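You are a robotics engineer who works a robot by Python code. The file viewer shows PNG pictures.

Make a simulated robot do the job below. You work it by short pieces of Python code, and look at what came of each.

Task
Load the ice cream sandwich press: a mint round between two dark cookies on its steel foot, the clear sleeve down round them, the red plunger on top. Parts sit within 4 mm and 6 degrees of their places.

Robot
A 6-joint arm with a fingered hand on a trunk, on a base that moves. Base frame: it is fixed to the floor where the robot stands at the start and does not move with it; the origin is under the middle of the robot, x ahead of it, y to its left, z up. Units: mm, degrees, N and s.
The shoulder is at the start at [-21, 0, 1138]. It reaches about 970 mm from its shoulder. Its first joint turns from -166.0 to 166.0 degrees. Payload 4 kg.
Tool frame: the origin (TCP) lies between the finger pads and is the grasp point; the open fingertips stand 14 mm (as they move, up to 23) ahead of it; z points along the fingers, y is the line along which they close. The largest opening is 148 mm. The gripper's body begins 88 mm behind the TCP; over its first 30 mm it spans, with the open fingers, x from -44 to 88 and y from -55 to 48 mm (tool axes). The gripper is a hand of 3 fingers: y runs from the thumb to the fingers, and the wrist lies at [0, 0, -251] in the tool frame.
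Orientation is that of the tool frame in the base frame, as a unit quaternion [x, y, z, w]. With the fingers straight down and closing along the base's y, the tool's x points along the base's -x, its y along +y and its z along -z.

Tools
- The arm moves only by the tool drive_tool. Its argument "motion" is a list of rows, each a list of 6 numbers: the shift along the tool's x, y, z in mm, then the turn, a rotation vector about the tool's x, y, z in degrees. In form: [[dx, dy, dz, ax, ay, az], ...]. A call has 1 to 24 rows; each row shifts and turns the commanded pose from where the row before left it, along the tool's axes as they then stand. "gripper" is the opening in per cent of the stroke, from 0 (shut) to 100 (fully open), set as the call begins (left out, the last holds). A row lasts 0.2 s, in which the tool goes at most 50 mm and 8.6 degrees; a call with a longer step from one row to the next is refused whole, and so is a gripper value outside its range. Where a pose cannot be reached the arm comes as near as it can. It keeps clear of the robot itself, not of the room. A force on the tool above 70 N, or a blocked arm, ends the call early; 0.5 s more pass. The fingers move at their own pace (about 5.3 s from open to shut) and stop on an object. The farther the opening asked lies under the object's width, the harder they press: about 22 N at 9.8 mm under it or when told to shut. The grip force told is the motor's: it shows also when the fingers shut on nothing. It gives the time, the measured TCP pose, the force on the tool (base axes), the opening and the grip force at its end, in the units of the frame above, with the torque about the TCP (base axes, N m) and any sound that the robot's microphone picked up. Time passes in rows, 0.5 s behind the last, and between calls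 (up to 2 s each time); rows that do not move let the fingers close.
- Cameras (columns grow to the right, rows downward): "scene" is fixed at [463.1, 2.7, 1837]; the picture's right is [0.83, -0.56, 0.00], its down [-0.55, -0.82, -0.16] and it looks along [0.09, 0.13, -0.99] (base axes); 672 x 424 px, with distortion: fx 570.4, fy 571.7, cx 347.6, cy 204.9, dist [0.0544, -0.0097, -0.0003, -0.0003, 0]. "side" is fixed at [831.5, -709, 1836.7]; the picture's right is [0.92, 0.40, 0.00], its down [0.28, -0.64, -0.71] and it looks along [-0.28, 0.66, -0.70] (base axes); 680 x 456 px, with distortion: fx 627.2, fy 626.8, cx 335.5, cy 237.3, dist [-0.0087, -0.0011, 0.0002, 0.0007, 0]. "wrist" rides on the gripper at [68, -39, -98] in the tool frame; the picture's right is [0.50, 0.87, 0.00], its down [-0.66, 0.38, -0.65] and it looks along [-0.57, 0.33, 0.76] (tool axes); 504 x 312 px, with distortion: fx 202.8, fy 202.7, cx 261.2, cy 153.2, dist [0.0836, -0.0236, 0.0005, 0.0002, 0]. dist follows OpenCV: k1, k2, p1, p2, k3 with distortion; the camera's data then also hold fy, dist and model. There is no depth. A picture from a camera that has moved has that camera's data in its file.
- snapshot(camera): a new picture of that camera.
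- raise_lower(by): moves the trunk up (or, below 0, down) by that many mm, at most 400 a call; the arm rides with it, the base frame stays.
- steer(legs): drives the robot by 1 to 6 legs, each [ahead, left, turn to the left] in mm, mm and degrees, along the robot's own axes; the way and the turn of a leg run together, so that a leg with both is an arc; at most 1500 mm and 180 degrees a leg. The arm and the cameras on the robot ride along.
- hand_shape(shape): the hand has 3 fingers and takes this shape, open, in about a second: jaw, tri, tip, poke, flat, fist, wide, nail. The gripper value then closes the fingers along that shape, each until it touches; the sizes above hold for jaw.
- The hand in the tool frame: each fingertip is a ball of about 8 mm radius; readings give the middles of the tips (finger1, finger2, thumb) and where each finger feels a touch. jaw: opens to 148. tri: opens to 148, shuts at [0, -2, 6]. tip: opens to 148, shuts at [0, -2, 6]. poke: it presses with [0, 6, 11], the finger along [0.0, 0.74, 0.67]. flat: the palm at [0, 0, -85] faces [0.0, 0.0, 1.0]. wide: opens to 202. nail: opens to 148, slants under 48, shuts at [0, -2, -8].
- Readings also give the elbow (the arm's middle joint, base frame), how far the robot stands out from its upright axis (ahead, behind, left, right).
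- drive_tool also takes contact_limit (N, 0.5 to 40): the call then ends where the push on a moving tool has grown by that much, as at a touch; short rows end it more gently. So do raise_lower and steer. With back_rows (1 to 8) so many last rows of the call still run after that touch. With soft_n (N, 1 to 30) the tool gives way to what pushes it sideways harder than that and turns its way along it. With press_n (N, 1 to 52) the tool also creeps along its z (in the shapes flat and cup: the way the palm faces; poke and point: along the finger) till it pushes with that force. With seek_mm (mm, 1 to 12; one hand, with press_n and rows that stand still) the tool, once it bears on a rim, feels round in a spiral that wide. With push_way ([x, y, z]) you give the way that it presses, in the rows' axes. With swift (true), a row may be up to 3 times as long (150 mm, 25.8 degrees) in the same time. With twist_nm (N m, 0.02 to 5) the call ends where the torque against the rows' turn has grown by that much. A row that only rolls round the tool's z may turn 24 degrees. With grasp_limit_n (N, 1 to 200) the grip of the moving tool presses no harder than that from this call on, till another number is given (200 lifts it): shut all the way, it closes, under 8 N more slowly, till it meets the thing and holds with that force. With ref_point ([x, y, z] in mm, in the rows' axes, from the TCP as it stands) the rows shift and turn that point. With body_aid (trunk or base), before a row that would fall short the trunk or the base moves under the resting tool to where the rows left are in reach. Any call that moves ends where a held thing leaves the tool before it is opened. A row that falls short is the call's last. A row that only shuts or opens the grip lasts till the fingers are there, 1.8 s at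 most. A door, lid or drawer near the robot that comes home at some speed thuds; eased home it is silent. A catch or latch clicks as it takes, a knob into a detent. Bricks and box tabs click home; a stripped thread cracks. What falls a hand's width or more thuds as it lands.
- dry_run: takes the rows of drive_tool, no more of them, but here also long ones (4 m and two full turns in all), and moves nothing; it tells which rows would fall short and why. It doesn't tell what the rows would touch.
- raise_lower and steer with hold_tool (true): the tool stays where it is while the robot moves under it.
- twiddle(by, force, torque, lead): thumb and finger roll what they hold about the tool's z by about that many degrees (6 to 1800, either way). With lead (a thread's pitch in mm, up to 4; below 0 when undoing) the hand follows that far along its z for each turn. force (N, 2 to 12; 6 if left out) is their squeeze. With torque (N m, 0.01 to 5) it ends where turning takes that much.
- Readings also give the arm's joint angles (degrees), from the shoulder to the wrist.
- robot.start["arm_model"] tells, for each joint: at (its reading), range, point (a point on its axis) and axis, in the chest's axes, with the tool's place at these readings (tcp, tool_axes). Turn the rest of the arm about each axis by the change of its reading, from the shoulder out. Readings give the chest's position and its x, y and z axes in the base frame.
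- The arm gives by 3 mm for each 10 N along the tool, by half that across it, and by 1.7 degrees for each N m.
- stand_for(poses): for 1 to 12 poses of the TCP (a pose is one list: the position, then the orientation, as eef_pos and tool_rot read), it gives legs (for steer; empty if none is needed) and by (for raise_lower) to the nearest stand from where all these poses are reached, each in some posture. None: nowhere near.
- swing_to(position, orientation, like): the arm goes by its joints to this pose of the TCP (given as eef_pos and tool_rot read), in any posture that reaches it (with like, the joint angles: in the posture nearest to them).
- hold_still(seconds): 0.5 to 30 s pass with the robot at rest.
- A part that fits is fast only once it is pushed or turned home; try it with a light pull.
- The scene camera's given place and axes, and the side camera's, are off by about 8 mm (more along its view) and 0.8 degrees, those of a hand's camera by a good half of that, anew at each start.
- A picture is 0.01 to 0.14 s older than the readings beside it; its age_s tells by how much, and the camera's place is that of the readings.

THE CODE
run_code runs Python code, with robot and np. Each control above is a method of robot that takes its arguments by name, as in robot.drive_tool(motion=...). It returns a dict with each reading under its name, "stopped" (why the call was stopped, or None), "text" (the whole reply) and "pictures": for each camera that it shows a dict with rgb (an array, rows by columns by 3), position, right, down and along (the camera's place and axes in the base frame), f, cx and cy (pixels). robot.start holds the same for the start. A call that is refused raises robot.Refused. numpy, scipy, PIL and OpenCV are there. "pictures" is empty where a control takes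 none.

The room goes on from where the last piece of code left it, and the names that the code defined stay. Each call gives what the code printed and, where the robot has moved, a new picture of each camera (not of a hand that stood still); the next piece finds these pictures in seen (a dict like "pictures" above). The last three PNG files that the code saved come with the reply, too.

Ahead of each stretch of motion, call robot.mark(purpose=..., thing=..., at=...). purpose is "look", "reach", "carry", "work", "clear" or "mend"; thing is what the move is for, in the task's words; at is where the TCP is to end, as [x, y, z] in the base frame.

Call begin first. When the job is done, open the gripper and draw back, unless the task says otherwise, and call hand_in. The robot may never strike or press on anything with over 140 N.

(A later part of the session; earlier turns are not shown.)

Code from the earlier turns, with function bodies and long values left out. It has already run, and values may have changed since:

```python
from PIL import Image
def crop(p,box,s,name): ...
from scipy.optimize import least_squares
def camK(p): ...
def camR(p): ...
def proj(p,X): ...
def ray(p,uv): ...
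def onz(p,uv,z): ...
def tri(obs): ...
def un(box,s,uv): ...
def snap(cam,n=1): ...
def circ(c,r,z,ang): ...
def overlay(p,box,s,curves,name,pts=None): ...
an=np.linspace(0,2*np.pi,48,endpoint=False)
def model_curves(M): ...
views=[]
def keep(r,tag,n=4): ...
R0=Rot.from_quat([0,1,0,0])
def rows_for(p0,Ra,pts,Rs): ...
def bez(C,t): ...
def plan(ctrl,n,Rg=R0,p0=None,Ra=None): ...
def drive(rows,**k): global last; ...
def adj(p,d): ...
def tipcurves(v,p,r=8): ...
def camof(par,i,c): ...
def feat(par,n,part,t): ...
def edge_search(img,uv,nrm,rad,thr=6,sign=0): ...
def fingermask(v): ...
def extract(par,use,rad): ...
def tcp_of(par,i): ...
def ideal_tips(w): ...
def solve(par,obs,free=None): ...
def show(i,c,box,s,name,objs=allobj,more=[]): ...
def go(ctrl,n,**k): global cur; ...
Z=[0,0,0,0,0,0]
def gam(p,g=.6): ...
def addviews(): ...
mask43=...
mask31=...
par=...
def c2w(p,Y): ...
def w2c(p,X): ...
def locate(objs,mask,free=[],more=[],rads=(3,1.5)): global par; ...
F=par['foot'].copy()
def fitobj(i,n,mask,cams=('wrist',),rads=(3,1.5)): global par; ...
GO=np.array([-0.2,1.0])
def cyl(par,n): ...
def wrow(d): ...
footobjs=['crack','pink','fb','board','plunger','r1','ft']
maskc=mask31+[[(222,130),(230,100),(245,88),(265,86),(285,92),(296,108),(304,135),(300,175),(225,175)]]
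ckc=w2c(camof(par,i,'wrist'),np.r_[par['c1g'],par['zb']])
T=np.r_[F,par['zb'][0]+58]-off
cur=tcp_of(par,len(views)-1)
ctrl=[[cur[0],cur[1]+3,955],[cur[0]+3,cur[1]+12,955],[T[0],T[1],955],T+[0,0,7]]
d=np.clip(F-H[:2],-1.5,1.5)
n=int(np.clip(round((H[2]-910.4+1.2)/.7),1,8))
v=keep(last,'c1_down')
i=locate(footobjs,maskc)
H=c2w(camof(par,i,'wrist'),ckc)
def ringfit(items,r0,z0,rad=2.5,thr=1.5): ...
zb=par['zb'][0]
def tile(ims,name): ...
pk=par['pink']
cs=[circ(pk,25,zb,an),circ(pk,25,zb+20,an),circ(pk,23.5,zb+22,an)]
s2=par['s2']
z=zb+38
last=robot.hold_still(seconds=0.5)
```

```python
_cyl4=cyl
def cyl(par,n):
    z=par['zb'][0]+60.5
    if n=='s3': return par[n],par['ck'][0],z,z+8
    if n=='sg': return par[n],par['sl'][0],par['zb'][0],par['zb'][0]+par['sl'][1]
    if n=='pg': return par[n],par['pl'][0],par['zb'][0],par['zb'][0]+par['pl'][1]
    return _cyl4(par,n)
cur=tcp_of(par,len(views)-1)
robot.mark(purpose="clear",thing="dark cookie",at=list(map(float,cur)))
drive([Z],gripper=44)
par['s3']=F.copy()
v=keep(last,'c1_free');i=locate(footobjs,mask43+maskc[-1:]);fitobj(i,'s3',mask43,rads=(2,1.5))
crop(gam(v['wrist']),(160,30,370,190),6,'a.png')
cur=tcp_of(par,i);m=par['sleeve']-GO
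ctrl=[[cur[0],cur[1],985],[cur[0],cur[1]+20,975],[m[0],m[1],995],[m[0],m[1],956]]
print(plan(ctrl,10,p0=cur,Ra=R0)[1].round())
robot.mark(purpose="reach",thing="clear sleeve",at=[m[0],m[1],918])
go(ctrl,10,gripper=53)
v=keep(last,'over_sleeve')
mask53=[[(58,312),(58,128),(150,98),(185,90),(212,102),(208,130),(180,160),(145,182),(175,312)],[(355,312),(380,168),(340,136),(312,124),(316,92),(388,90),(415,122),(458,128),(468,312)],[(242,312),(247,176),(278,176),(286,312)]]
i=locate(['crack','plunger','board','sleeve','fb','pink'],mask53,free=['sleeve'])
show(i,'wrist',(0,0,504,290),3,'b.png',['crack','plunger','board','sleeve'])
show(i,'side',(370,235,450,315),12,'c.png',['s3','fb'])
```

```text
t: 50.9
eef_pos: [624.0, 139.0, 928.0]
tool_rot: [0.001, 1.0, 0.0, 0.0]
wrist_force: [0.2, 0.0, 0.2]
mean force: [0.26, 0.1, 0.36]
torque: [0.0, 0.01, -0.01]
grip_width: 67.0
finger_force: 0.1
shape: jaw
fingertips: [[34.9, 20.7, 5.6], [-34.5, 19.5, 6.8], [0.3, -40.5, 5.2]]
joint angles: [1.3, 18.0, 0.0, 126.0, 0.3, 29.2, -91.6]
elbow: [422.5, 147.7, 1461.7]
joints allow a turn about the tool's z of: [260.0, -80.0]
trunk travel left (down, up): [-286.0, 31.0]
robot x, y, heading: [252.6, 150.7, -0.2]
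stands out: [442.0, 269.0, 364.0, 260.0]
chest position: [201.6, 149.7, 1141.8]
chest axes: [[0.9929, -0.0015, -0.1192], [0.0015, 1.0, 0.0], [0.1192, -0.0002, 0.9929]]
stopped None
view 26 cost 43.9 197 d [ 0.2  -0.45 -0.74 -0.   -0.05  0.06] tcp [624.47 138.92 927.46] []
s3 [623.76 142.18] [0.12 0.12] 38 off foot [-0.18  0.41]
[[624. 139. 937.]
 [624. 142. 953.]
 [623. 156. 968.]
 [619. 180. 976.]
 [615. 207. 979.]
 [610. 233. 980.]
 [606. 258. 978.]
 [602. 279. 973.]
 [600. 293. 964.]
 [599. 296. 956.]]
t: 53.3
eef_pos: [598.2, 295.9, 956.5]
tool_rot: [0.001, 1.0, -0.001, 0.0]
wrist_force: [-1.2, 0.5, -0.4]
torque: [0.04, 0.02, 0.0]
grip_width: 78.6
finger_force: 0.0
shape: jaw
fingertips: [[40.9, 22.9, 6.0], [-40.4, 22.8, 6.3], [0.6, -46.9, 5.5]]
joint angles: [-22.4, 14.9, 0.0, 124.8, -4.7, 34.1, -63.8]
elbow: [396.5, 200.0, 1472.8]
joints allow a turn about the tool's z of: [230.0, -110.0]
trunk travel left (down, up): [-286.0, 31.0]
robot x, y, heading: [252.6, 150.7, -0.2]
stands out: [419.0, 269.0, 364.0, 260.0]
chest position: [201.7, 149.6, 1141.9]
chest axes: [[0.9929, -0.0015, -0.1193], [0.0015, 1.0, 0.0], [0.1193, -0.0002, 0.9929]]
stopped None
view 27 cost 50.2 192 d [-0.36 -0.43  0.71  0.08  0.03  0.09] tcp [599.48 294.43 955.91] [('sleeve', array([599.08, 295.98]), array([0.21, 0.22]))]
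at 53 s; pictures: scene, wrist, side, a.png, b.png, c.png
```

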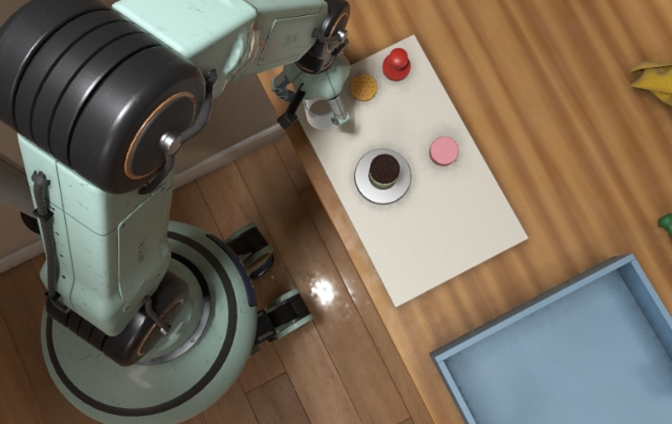

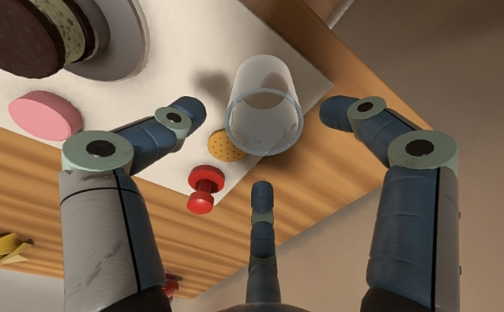

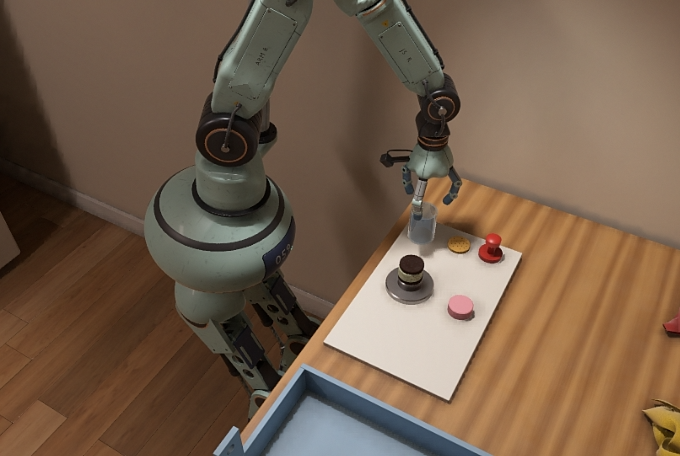

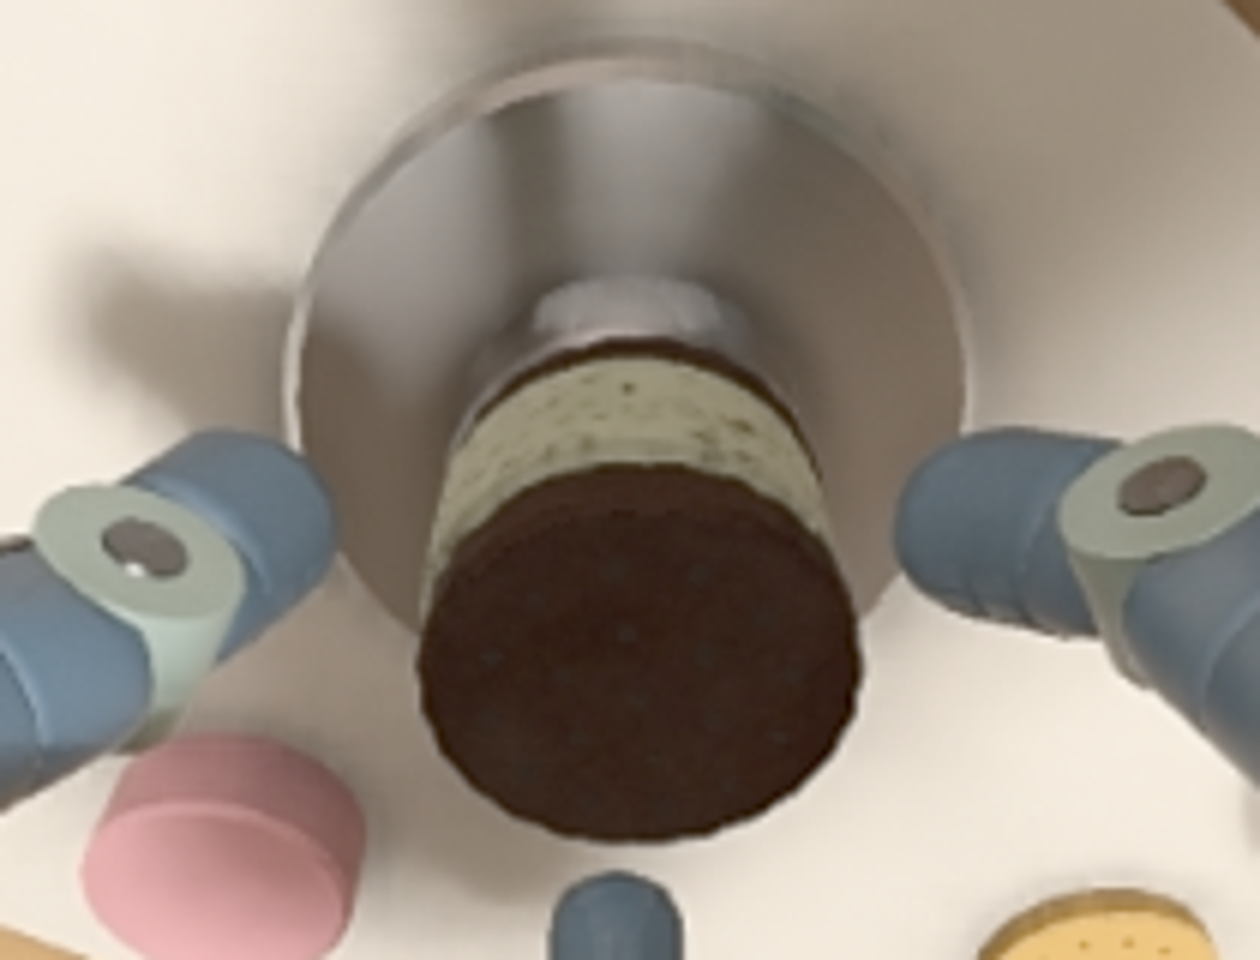

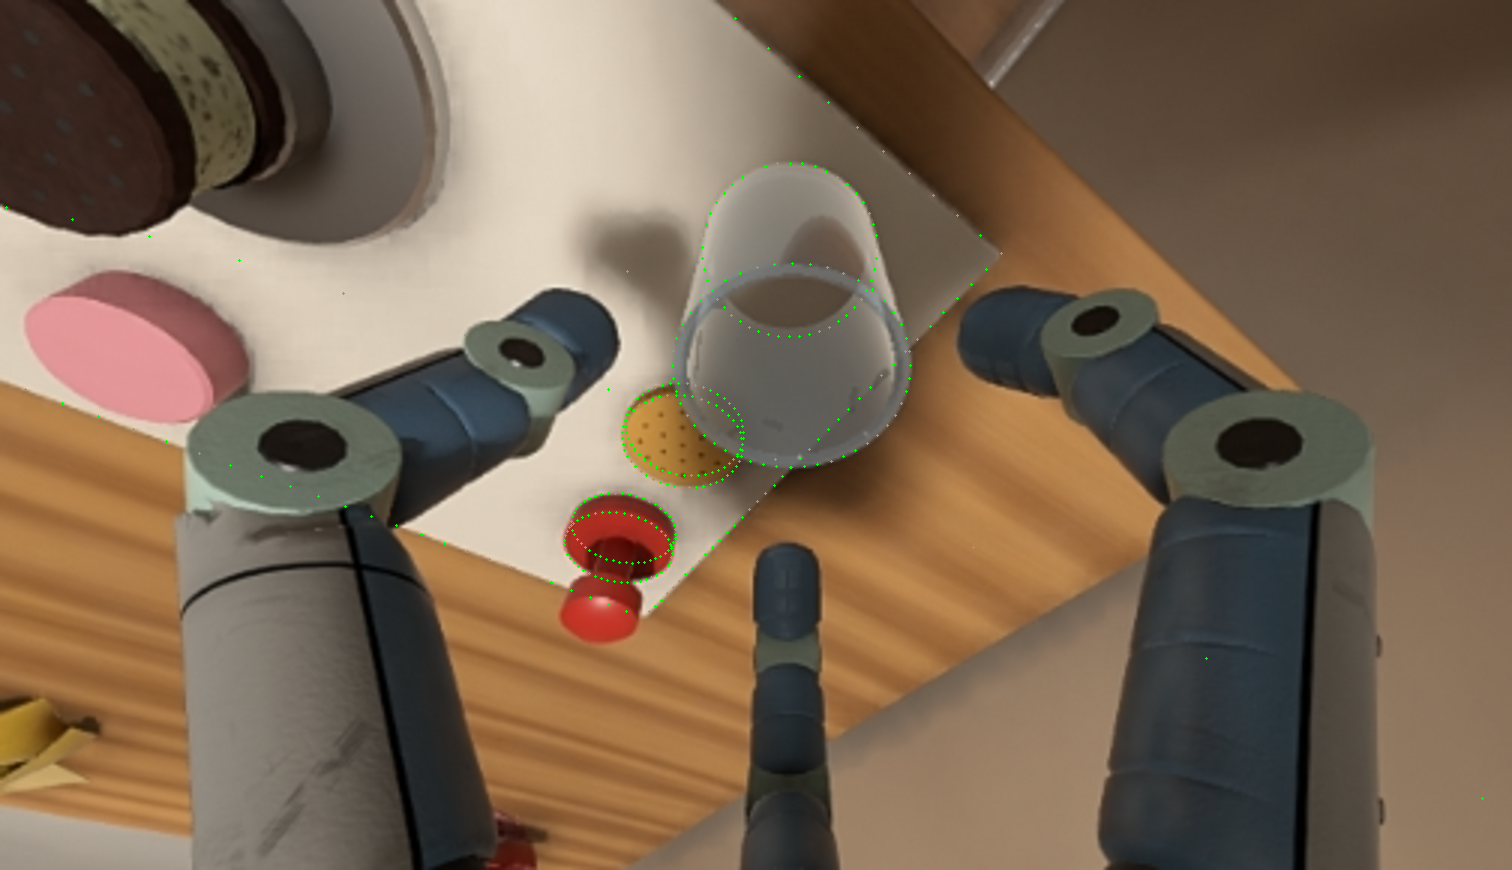

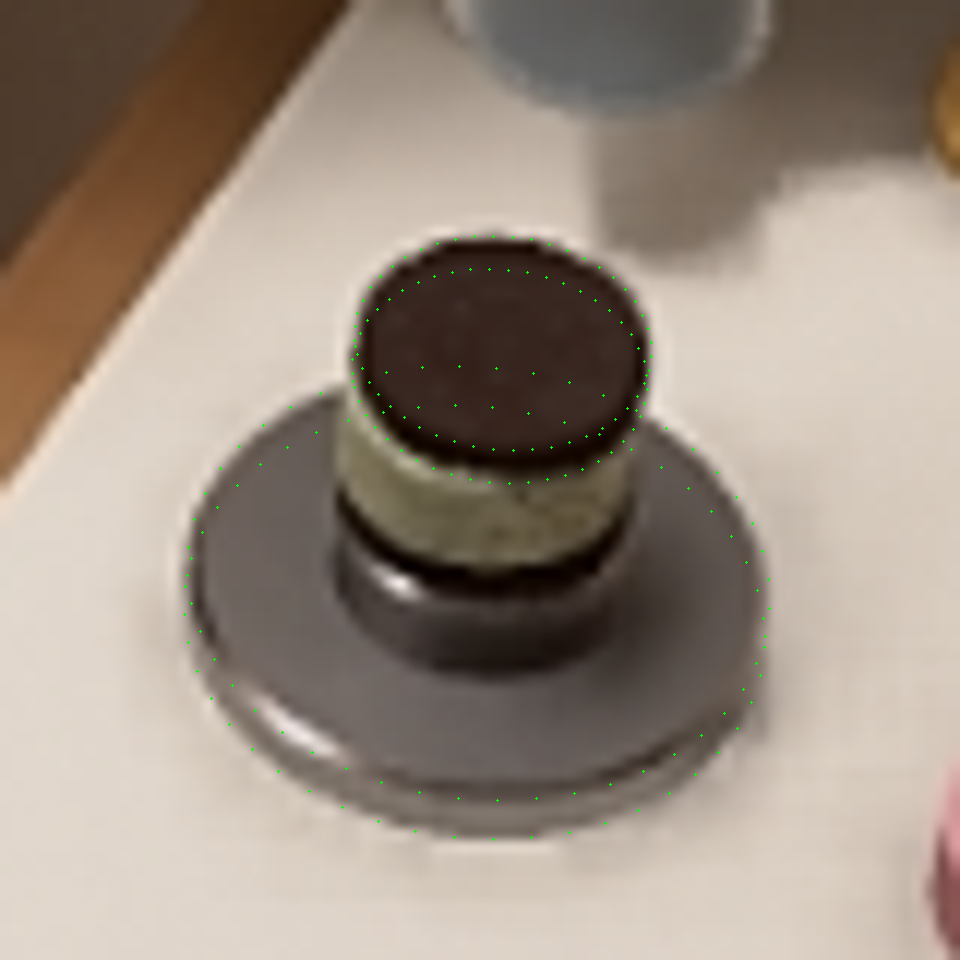

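```python
cur=tcp_of(par,len(views)-1);m=par['sleeve']-np.array([-.4,1.1])
robot.mark(purpose="reach",thing="clear sleeve",at=[m[0],m[1],915])
go([[m[0],m[1],940],[m[0],m[1],915]],5,gripper=50)
v=keep(last,'at_sleeve',6);i=locate(['crack','plunger','board','sleeve','fb','pink'],mask53);i_at=i
drive([Z],gripper=0,grasp_limit_n=7.5)
v=keep(last,'grip_sleeve',6);par['sg']=par['sleeve'].copy()
mask38=[[(72,312),(84,130),(170,108),(208,100),(232,112),(228,138),(205,160),(162,182),(182,312)],[(350,312),(364,170),(328,146),(298,132),(298,102),(370,98),(398,126),(438,130),(452,312)],[(242,312),(247,192),(278,192),(286,312)]]
i=locate(['crack','plunger','board','sg','fb','pink'],mask38,free=['sg']);ig=i
show(i,'wrist',(190,50,340,210),7,'a.png',['sg'])
show(i_at,'wrist',(0,0,504,290),3,'b.png',['crack','plunger','board','sleeve','fb','pink'])
crop(v['side'],(380,170,470,260),10,'c.png')
```

```text
t: 54.8
eef_pos: [598.2, 298.0, 915.2]
tool_rot: [0.001, 1.0, 0.0, 0.0]
wrist_force: [1.2, -0.2, -0.5]
torque: [0.03, -0.05, -0.02]
grip_width: 74.6
finger_force: 0.1
shape: jaw
fingertips: [[38.7, 22.9, 6.6], [-39.2, 22.2, 4.5], [0.2, -45.1, 4.9]]
joint angles: [-22.4, 20.5, 0.0, 125.6, -5.6, 27.7, -62.8]
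elbow: [423.8, 214.9, 1452.0]
joints allow a turn about the tool's z of: [230.0, -110.0]
trunk travel left (down, up): [-286.0, 31.0]
robot x, y, heading: [252.6, 150.7, -0.2]
stands out: [418.0, 269.0, 364.0, 260.0]
chest position: [201.6, 149.7, 1141.9]
chest axes: [[0.9929, -0.0015, -0.1192], [0.0015, 1.0, 0.0], [0.1192, -0.0002, 0.9929]]
stopped None
view 28 cost 51.7 168 d [-1.66  0.81  0.98  0.09 -0.02  0.08] tcp [599.89 296.25 914.09] []
t: 56.3
eef_pos: [598.1, 298.0, 915.2]
tool_rot: [0.001, 1.0, 0.0, 0.0]
wrist_force: [0.5, -0.2, -0.7]
mean force: [0.13, 0.09, 0.15]
torque: [-0.01, -0.01, 0.01]
grip_width: 56.0
finger_force: 7.7
shape: jaw
fingertips: [[30.3, 17.9, 6.1], [-30.4, 17.4, 5.7], [-0.1, -34.8, 6.4]]
touch: [[25.9, 15.3, 6.5], [-25.1, 14.9, 5.7], [0.8, -29.9, 5.6]]
joint angles: [-22.4, 20.5, 0.0, 125.6, -5.6, 27.7, -62.8]
elbow: [423.8, 214.9, 1452.0]
joints allow a turn about the tool's z of: [230.0, -110.0]
trunk travel left (down, up): [-286.0, 31.0]
robot x, y, heading: [252.6, 150.7, -0.2]
stands out: [414.0, 269.0, 364.0, 260.0]
chest position: [201.6, 149.7, 1141.8]
chest axes: [[0.9929, -0.0015, -0.1192], [0.0015, 1.0, 0.0], [0.1192, -0.0002, 0.9929]]
stopped None
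view 29 cost 53.2 159 d [-1.37  0.6   0.91  0.09  0.    0.11] tcp [599.47 296.4  914.  ] [('sg', array([598.69, 296.44]), array([0.17, 0.22]))]
at 56 s; pictures: scene, wrist, side, a.png, b.png, c.png
```

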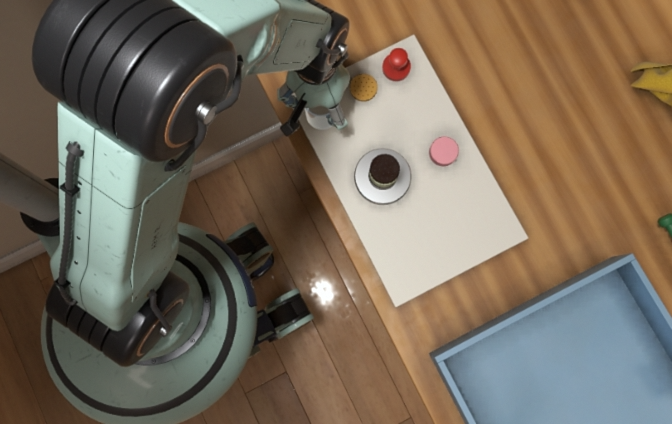

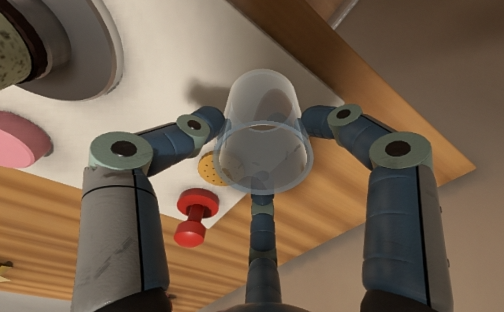

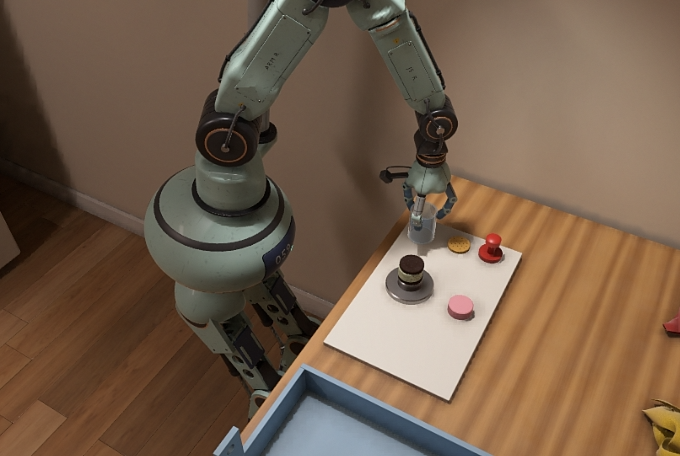

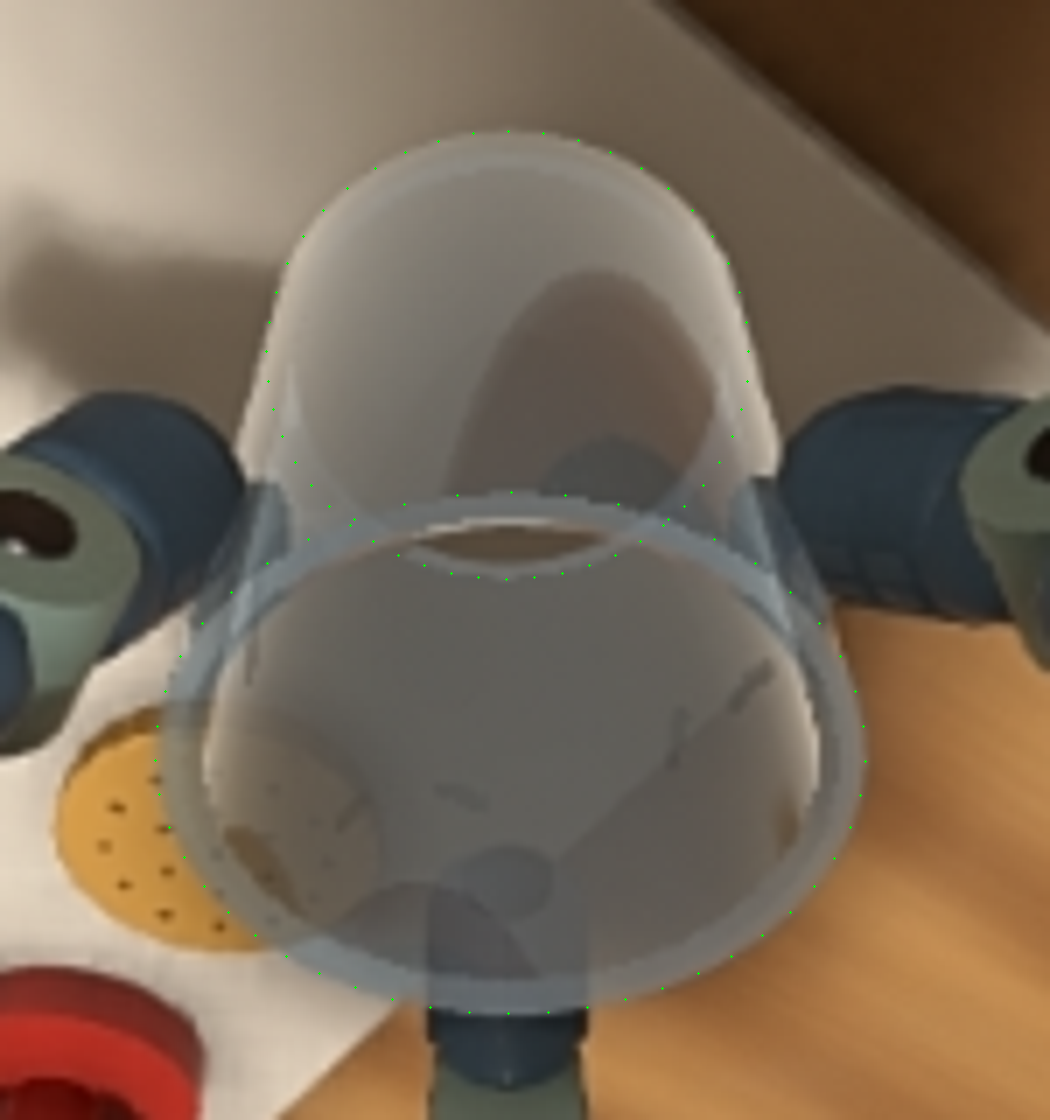

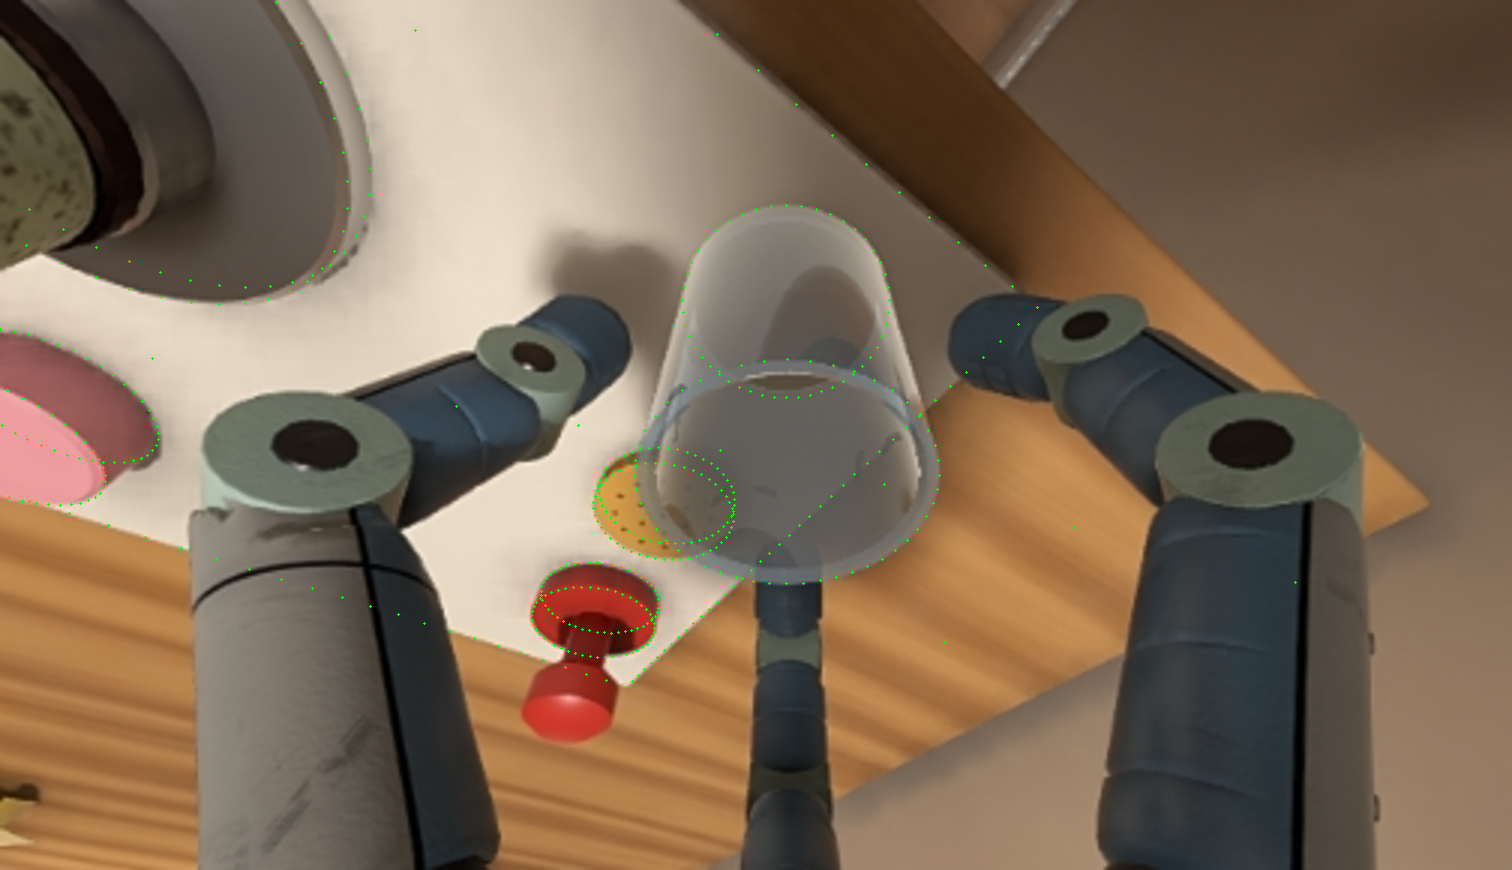

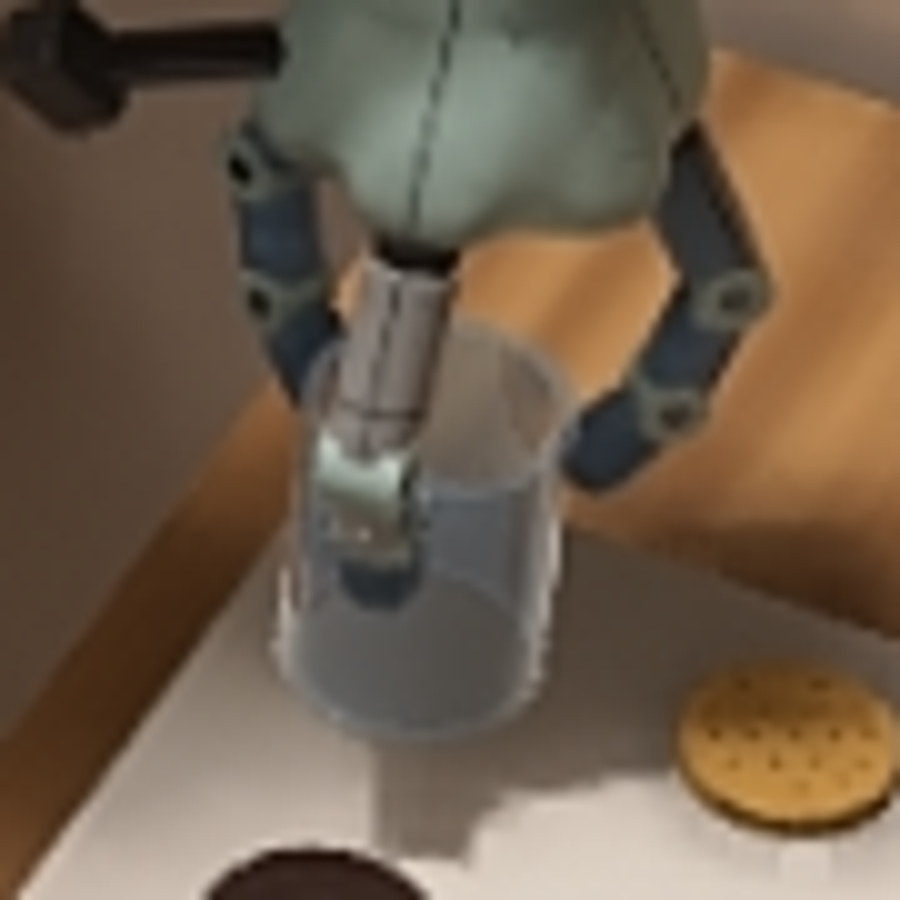

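```python
cur=tcp_of(par,ig);pg_=camof(par,ig,'wrist')
sb_c=w2c(pg_,np.r_[par['sg'],zb]);st_c=w2c(pg_,np.r_[par['sg'],zb+par['sl'][1]])
off=np.r_[par['sg'],zb]-cur;T=np.r_[F,928.5]-off;print(off,T)
ctrl=[[cur[0],cur[1],1010],[cur[0]+2,cur[1]-15,1005],[T[0],T[1]+5,1020],T]
print(plan(ctrl,14,p0=cur,Ra=R0)[1].round())
robot.mark(purpose="carry",thing="clear sleeve",at=[float(T[0]),float(T[1]),926.5])
go(ctrl,14)
v=keep(last,'sleeve_over',8)
masks=mask38+[[(208,165),(224,92),(240,68),(262,64),(285,68),(300,92),(318,165),(300,195),(225,195)]]
i=locate(['crack','plunger','board','fb','pink','r1'],masks)
p_=camof(par,i,'wrist');B=c2w(p_,sb_c);Tp=c2w(p_,st_c);print(B,Tp,B[:2]-F)
cs=[circ(B,par['sl'][0],B[2],an),circ(Tp,par['sl'][0],Tp[2],an)]
show(i,'wrist',(190,20,340,200),7,'a.png',['r1','s3'],more=cs)
show(i,'side',(370,205,460,310),10,'b.png',['fb'],more=cs)
crop(gam(v['wrist']),(210,25,315,140),10,'c.png')
```

```text
[-7.70884542e-01  4.72605424e-02 -6.16072558e+01] [624.71440825 141.71774307 990.10725576]
[[ 599.  296.  921.]
 [ 600.  296.  931.]
 [ 600.  295.  946.]
 [ 600.  292.  963.]
 [ 601.  284.  981.]
 [ 604.  268.  995.]
 [ 607.  248. 1003.]
 [ 611.  226. 1006.]
 [ 615.  205. 1007.]
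 [ 618.  185. 1007.]
 [ 621.  168. 1005.]
 [ 623.  154. 1001.]
 [ 624.  145.  996.]
 [ 625.  142.  990.]]
t: 59.6
eef_pos: [624.5, 141.7, 991.7]
tool_rot: [0.001, 1.0, 0.0, 0.0]
wrist_force: [0.7, -0.7, -1.4]
torque: [0.0, -0.02, 0.0]
grip_width: 55.7
finger_force: 7.1
shape: jaw
fingertips: [[30.5, 17.5, 4.7], [-30.0, 17.0, 5.0], [-0.1, -34.8, 6.4]]
touch: [[26.3, 13.6, 4.5], [-25.6, 14.4, 4.7], [0.4, -30.3, 5.9]]
joint angles: [1.1, 9.9, 0.0, 123.8, 0.3, 39.4, -91.3]
elbow: [377.0, 149.1, 1484.9]
joints allow a turn about the tool's z of: [260.0, -80.0]
trunk travel left (down, up): [-286.0, 31.0]
robot x, y, heading: [252.6, 150.7, -0.2]
stands out: [440.0, 269.0, 364.0, 260.0]
chest position: [201.5, 149.7, 1141.9]
chest axes: [[0.9929, -0.0015, -0.1191], [0.0015, 1.0, 0.0], [0.1191, -0.0002, 0.9929]]
stopped None
view 30 cost 47.5 120 d [ 0.    0.15 -0.2   0.03  0.   -0.04] tcp [624.86 140.86 992.35] []
[623.82141493 141.07808759 930.67263186] [ 623.97076589  140.95385361 1004.79540312] [-0.12210878 -0.68691602]
at 60 s; pictures: scene, wrist, side, a.png, b.png, c.png
```

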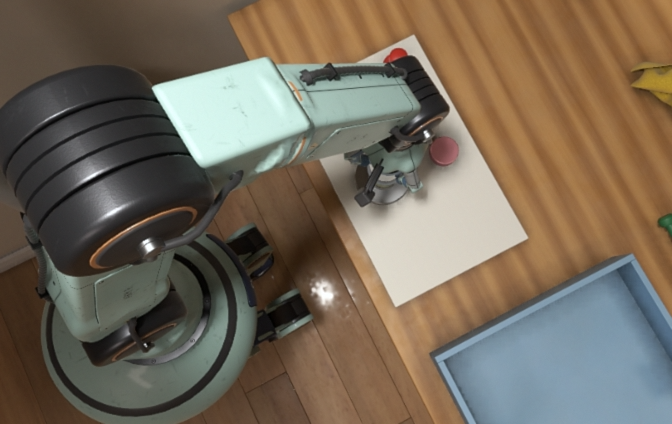

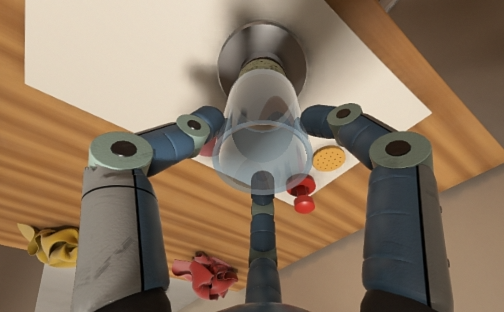

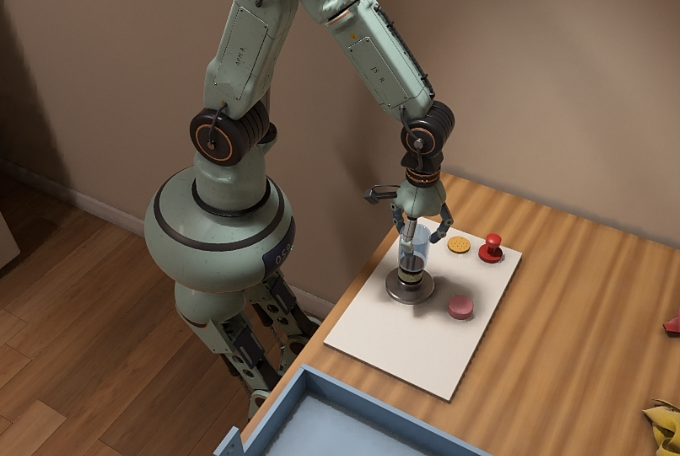

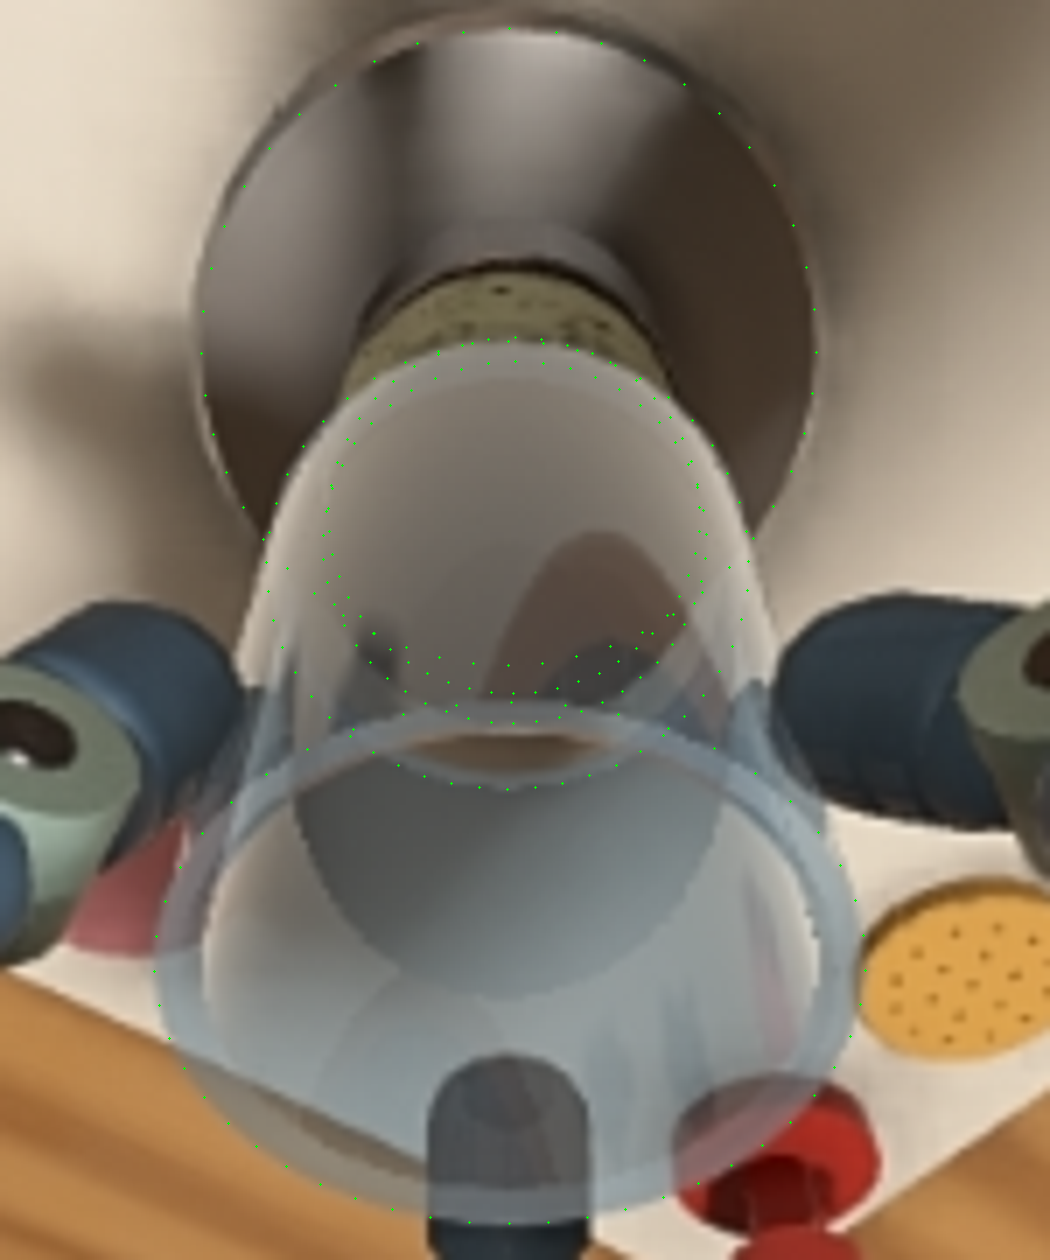

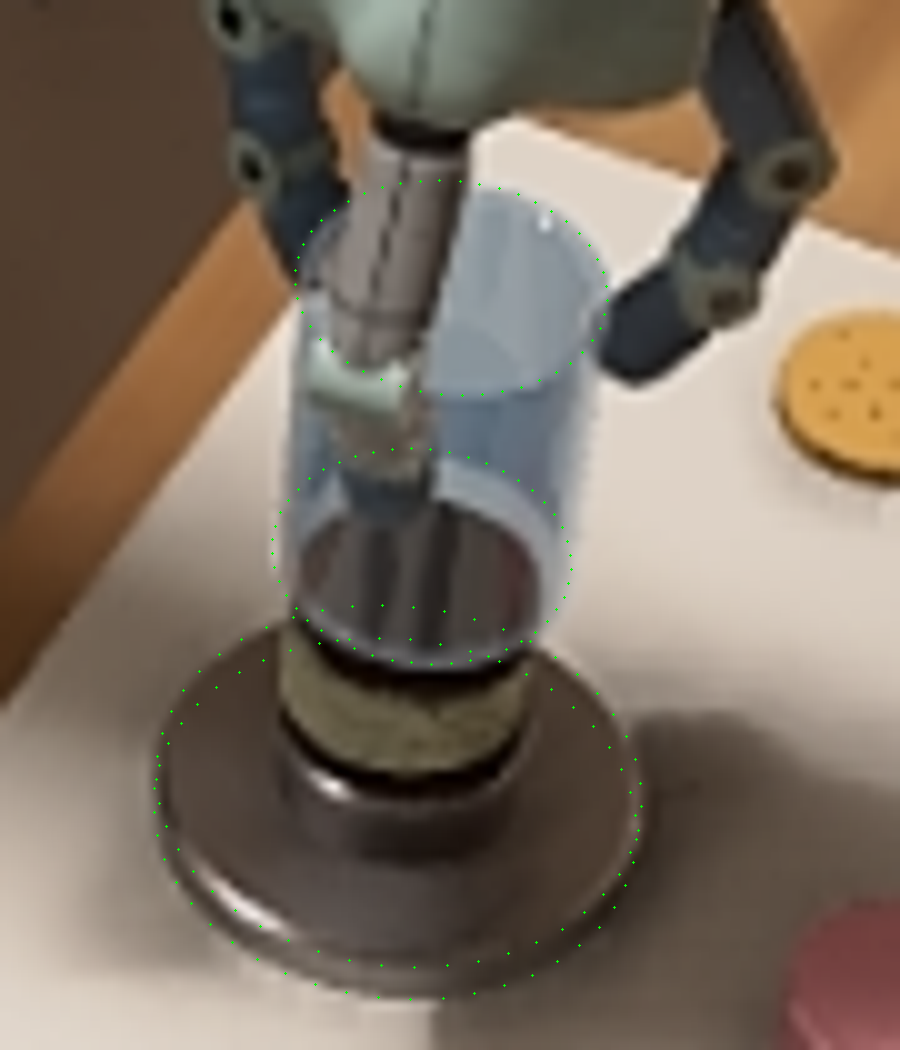

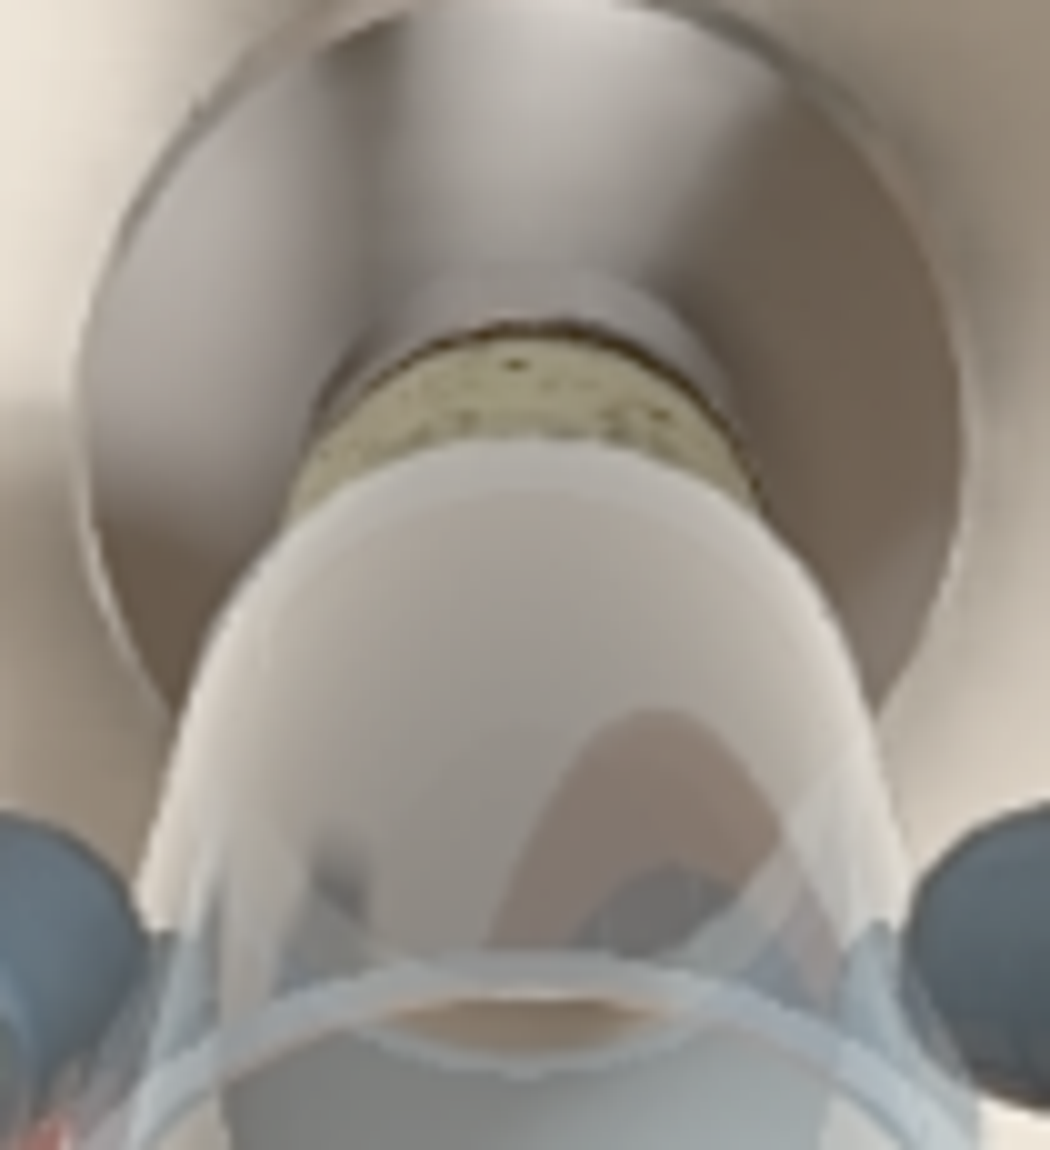

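```python
def sleeve_now(tag):
    global i,v,B,Tp
    v=keep(last,tag,6);i=locate(['crack','plunger','board','fb','pink','r1'],masks)
    p_=camof(par,i,'wrist');B=c2w(p_,sb_c);Tp=c2w(p_,st_c);print('sleeve',B.round(2),Tp.round(2),(B[:2]-F).round(2))
    cs=[circ(B,par['sl'][0],B[2],an),circ(Tp,par['sl'][0],Tp[2],an)]
    show(i,'wrist',(180,20,350,200),6,'a.png',['r1'],more=cs)
    show(i,'side',(370,205,460,310),10,'b.png',['fb'],more=cs)
drive([wrow([0,.45,-2.5])]*2+[wrow([0,0,-3])]*7,contact_limit=3)
sleeve_now('sleeve_1')
```

```text
t: 61.7
eef_pos: [624.2, 144.7, 964.5]
tool_rot: [0.001, 1.0, 0.0, 0.0]
wrist_force: [-0.7, -0.5, -1.1]
torque: [0.01, 0.01, 0.02]
grip_width: 55.7
finger_force: 7.4
shape: jaw
fingertips: [[30.5, 17.5, 4.7], [-30.0, 17.0, 5.0], [-0.1, -34.8, 6.4]]
touch: [[26.0, 13.7, 4.5], [-25.1, 14.9, 6.2], [0.8, -30.3, 5.8]]
joint angles: [0.8, 13.1, 0.0, 124.9, 0.2, 35.2, -90.9]
elbow: [394.9, 147.4, 1477.2]
joints allow a turn about the tool's z of: [260.0, -80.0]
trunk travel left (down, up): [-286.0, 31.0]
robot x, y, heading: [252.6, 150.7, -0.2]
stands out: [440.0, 269.0, 364.0, 260.0]
chest position: [201.7, 149.7, 1141.8]
chest axes: [[0.9929, -0.0015, -0.1193], [0.0015, 1.0, 0.0], [0.1193, -0.0002, 0.9929]]
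stopped None
view 31 cost 46.9 140 d [-0.48  0.18  0.76  0.05 -0.04  0.03] tcp [624.67 142.56 965.64] []
sleeve [623.58 142.78 903.94] [623.75 142.67 978.07] [-0.36  1.02]
at 62 s; pictures: scene, wrist, side, a.png, b.png
```

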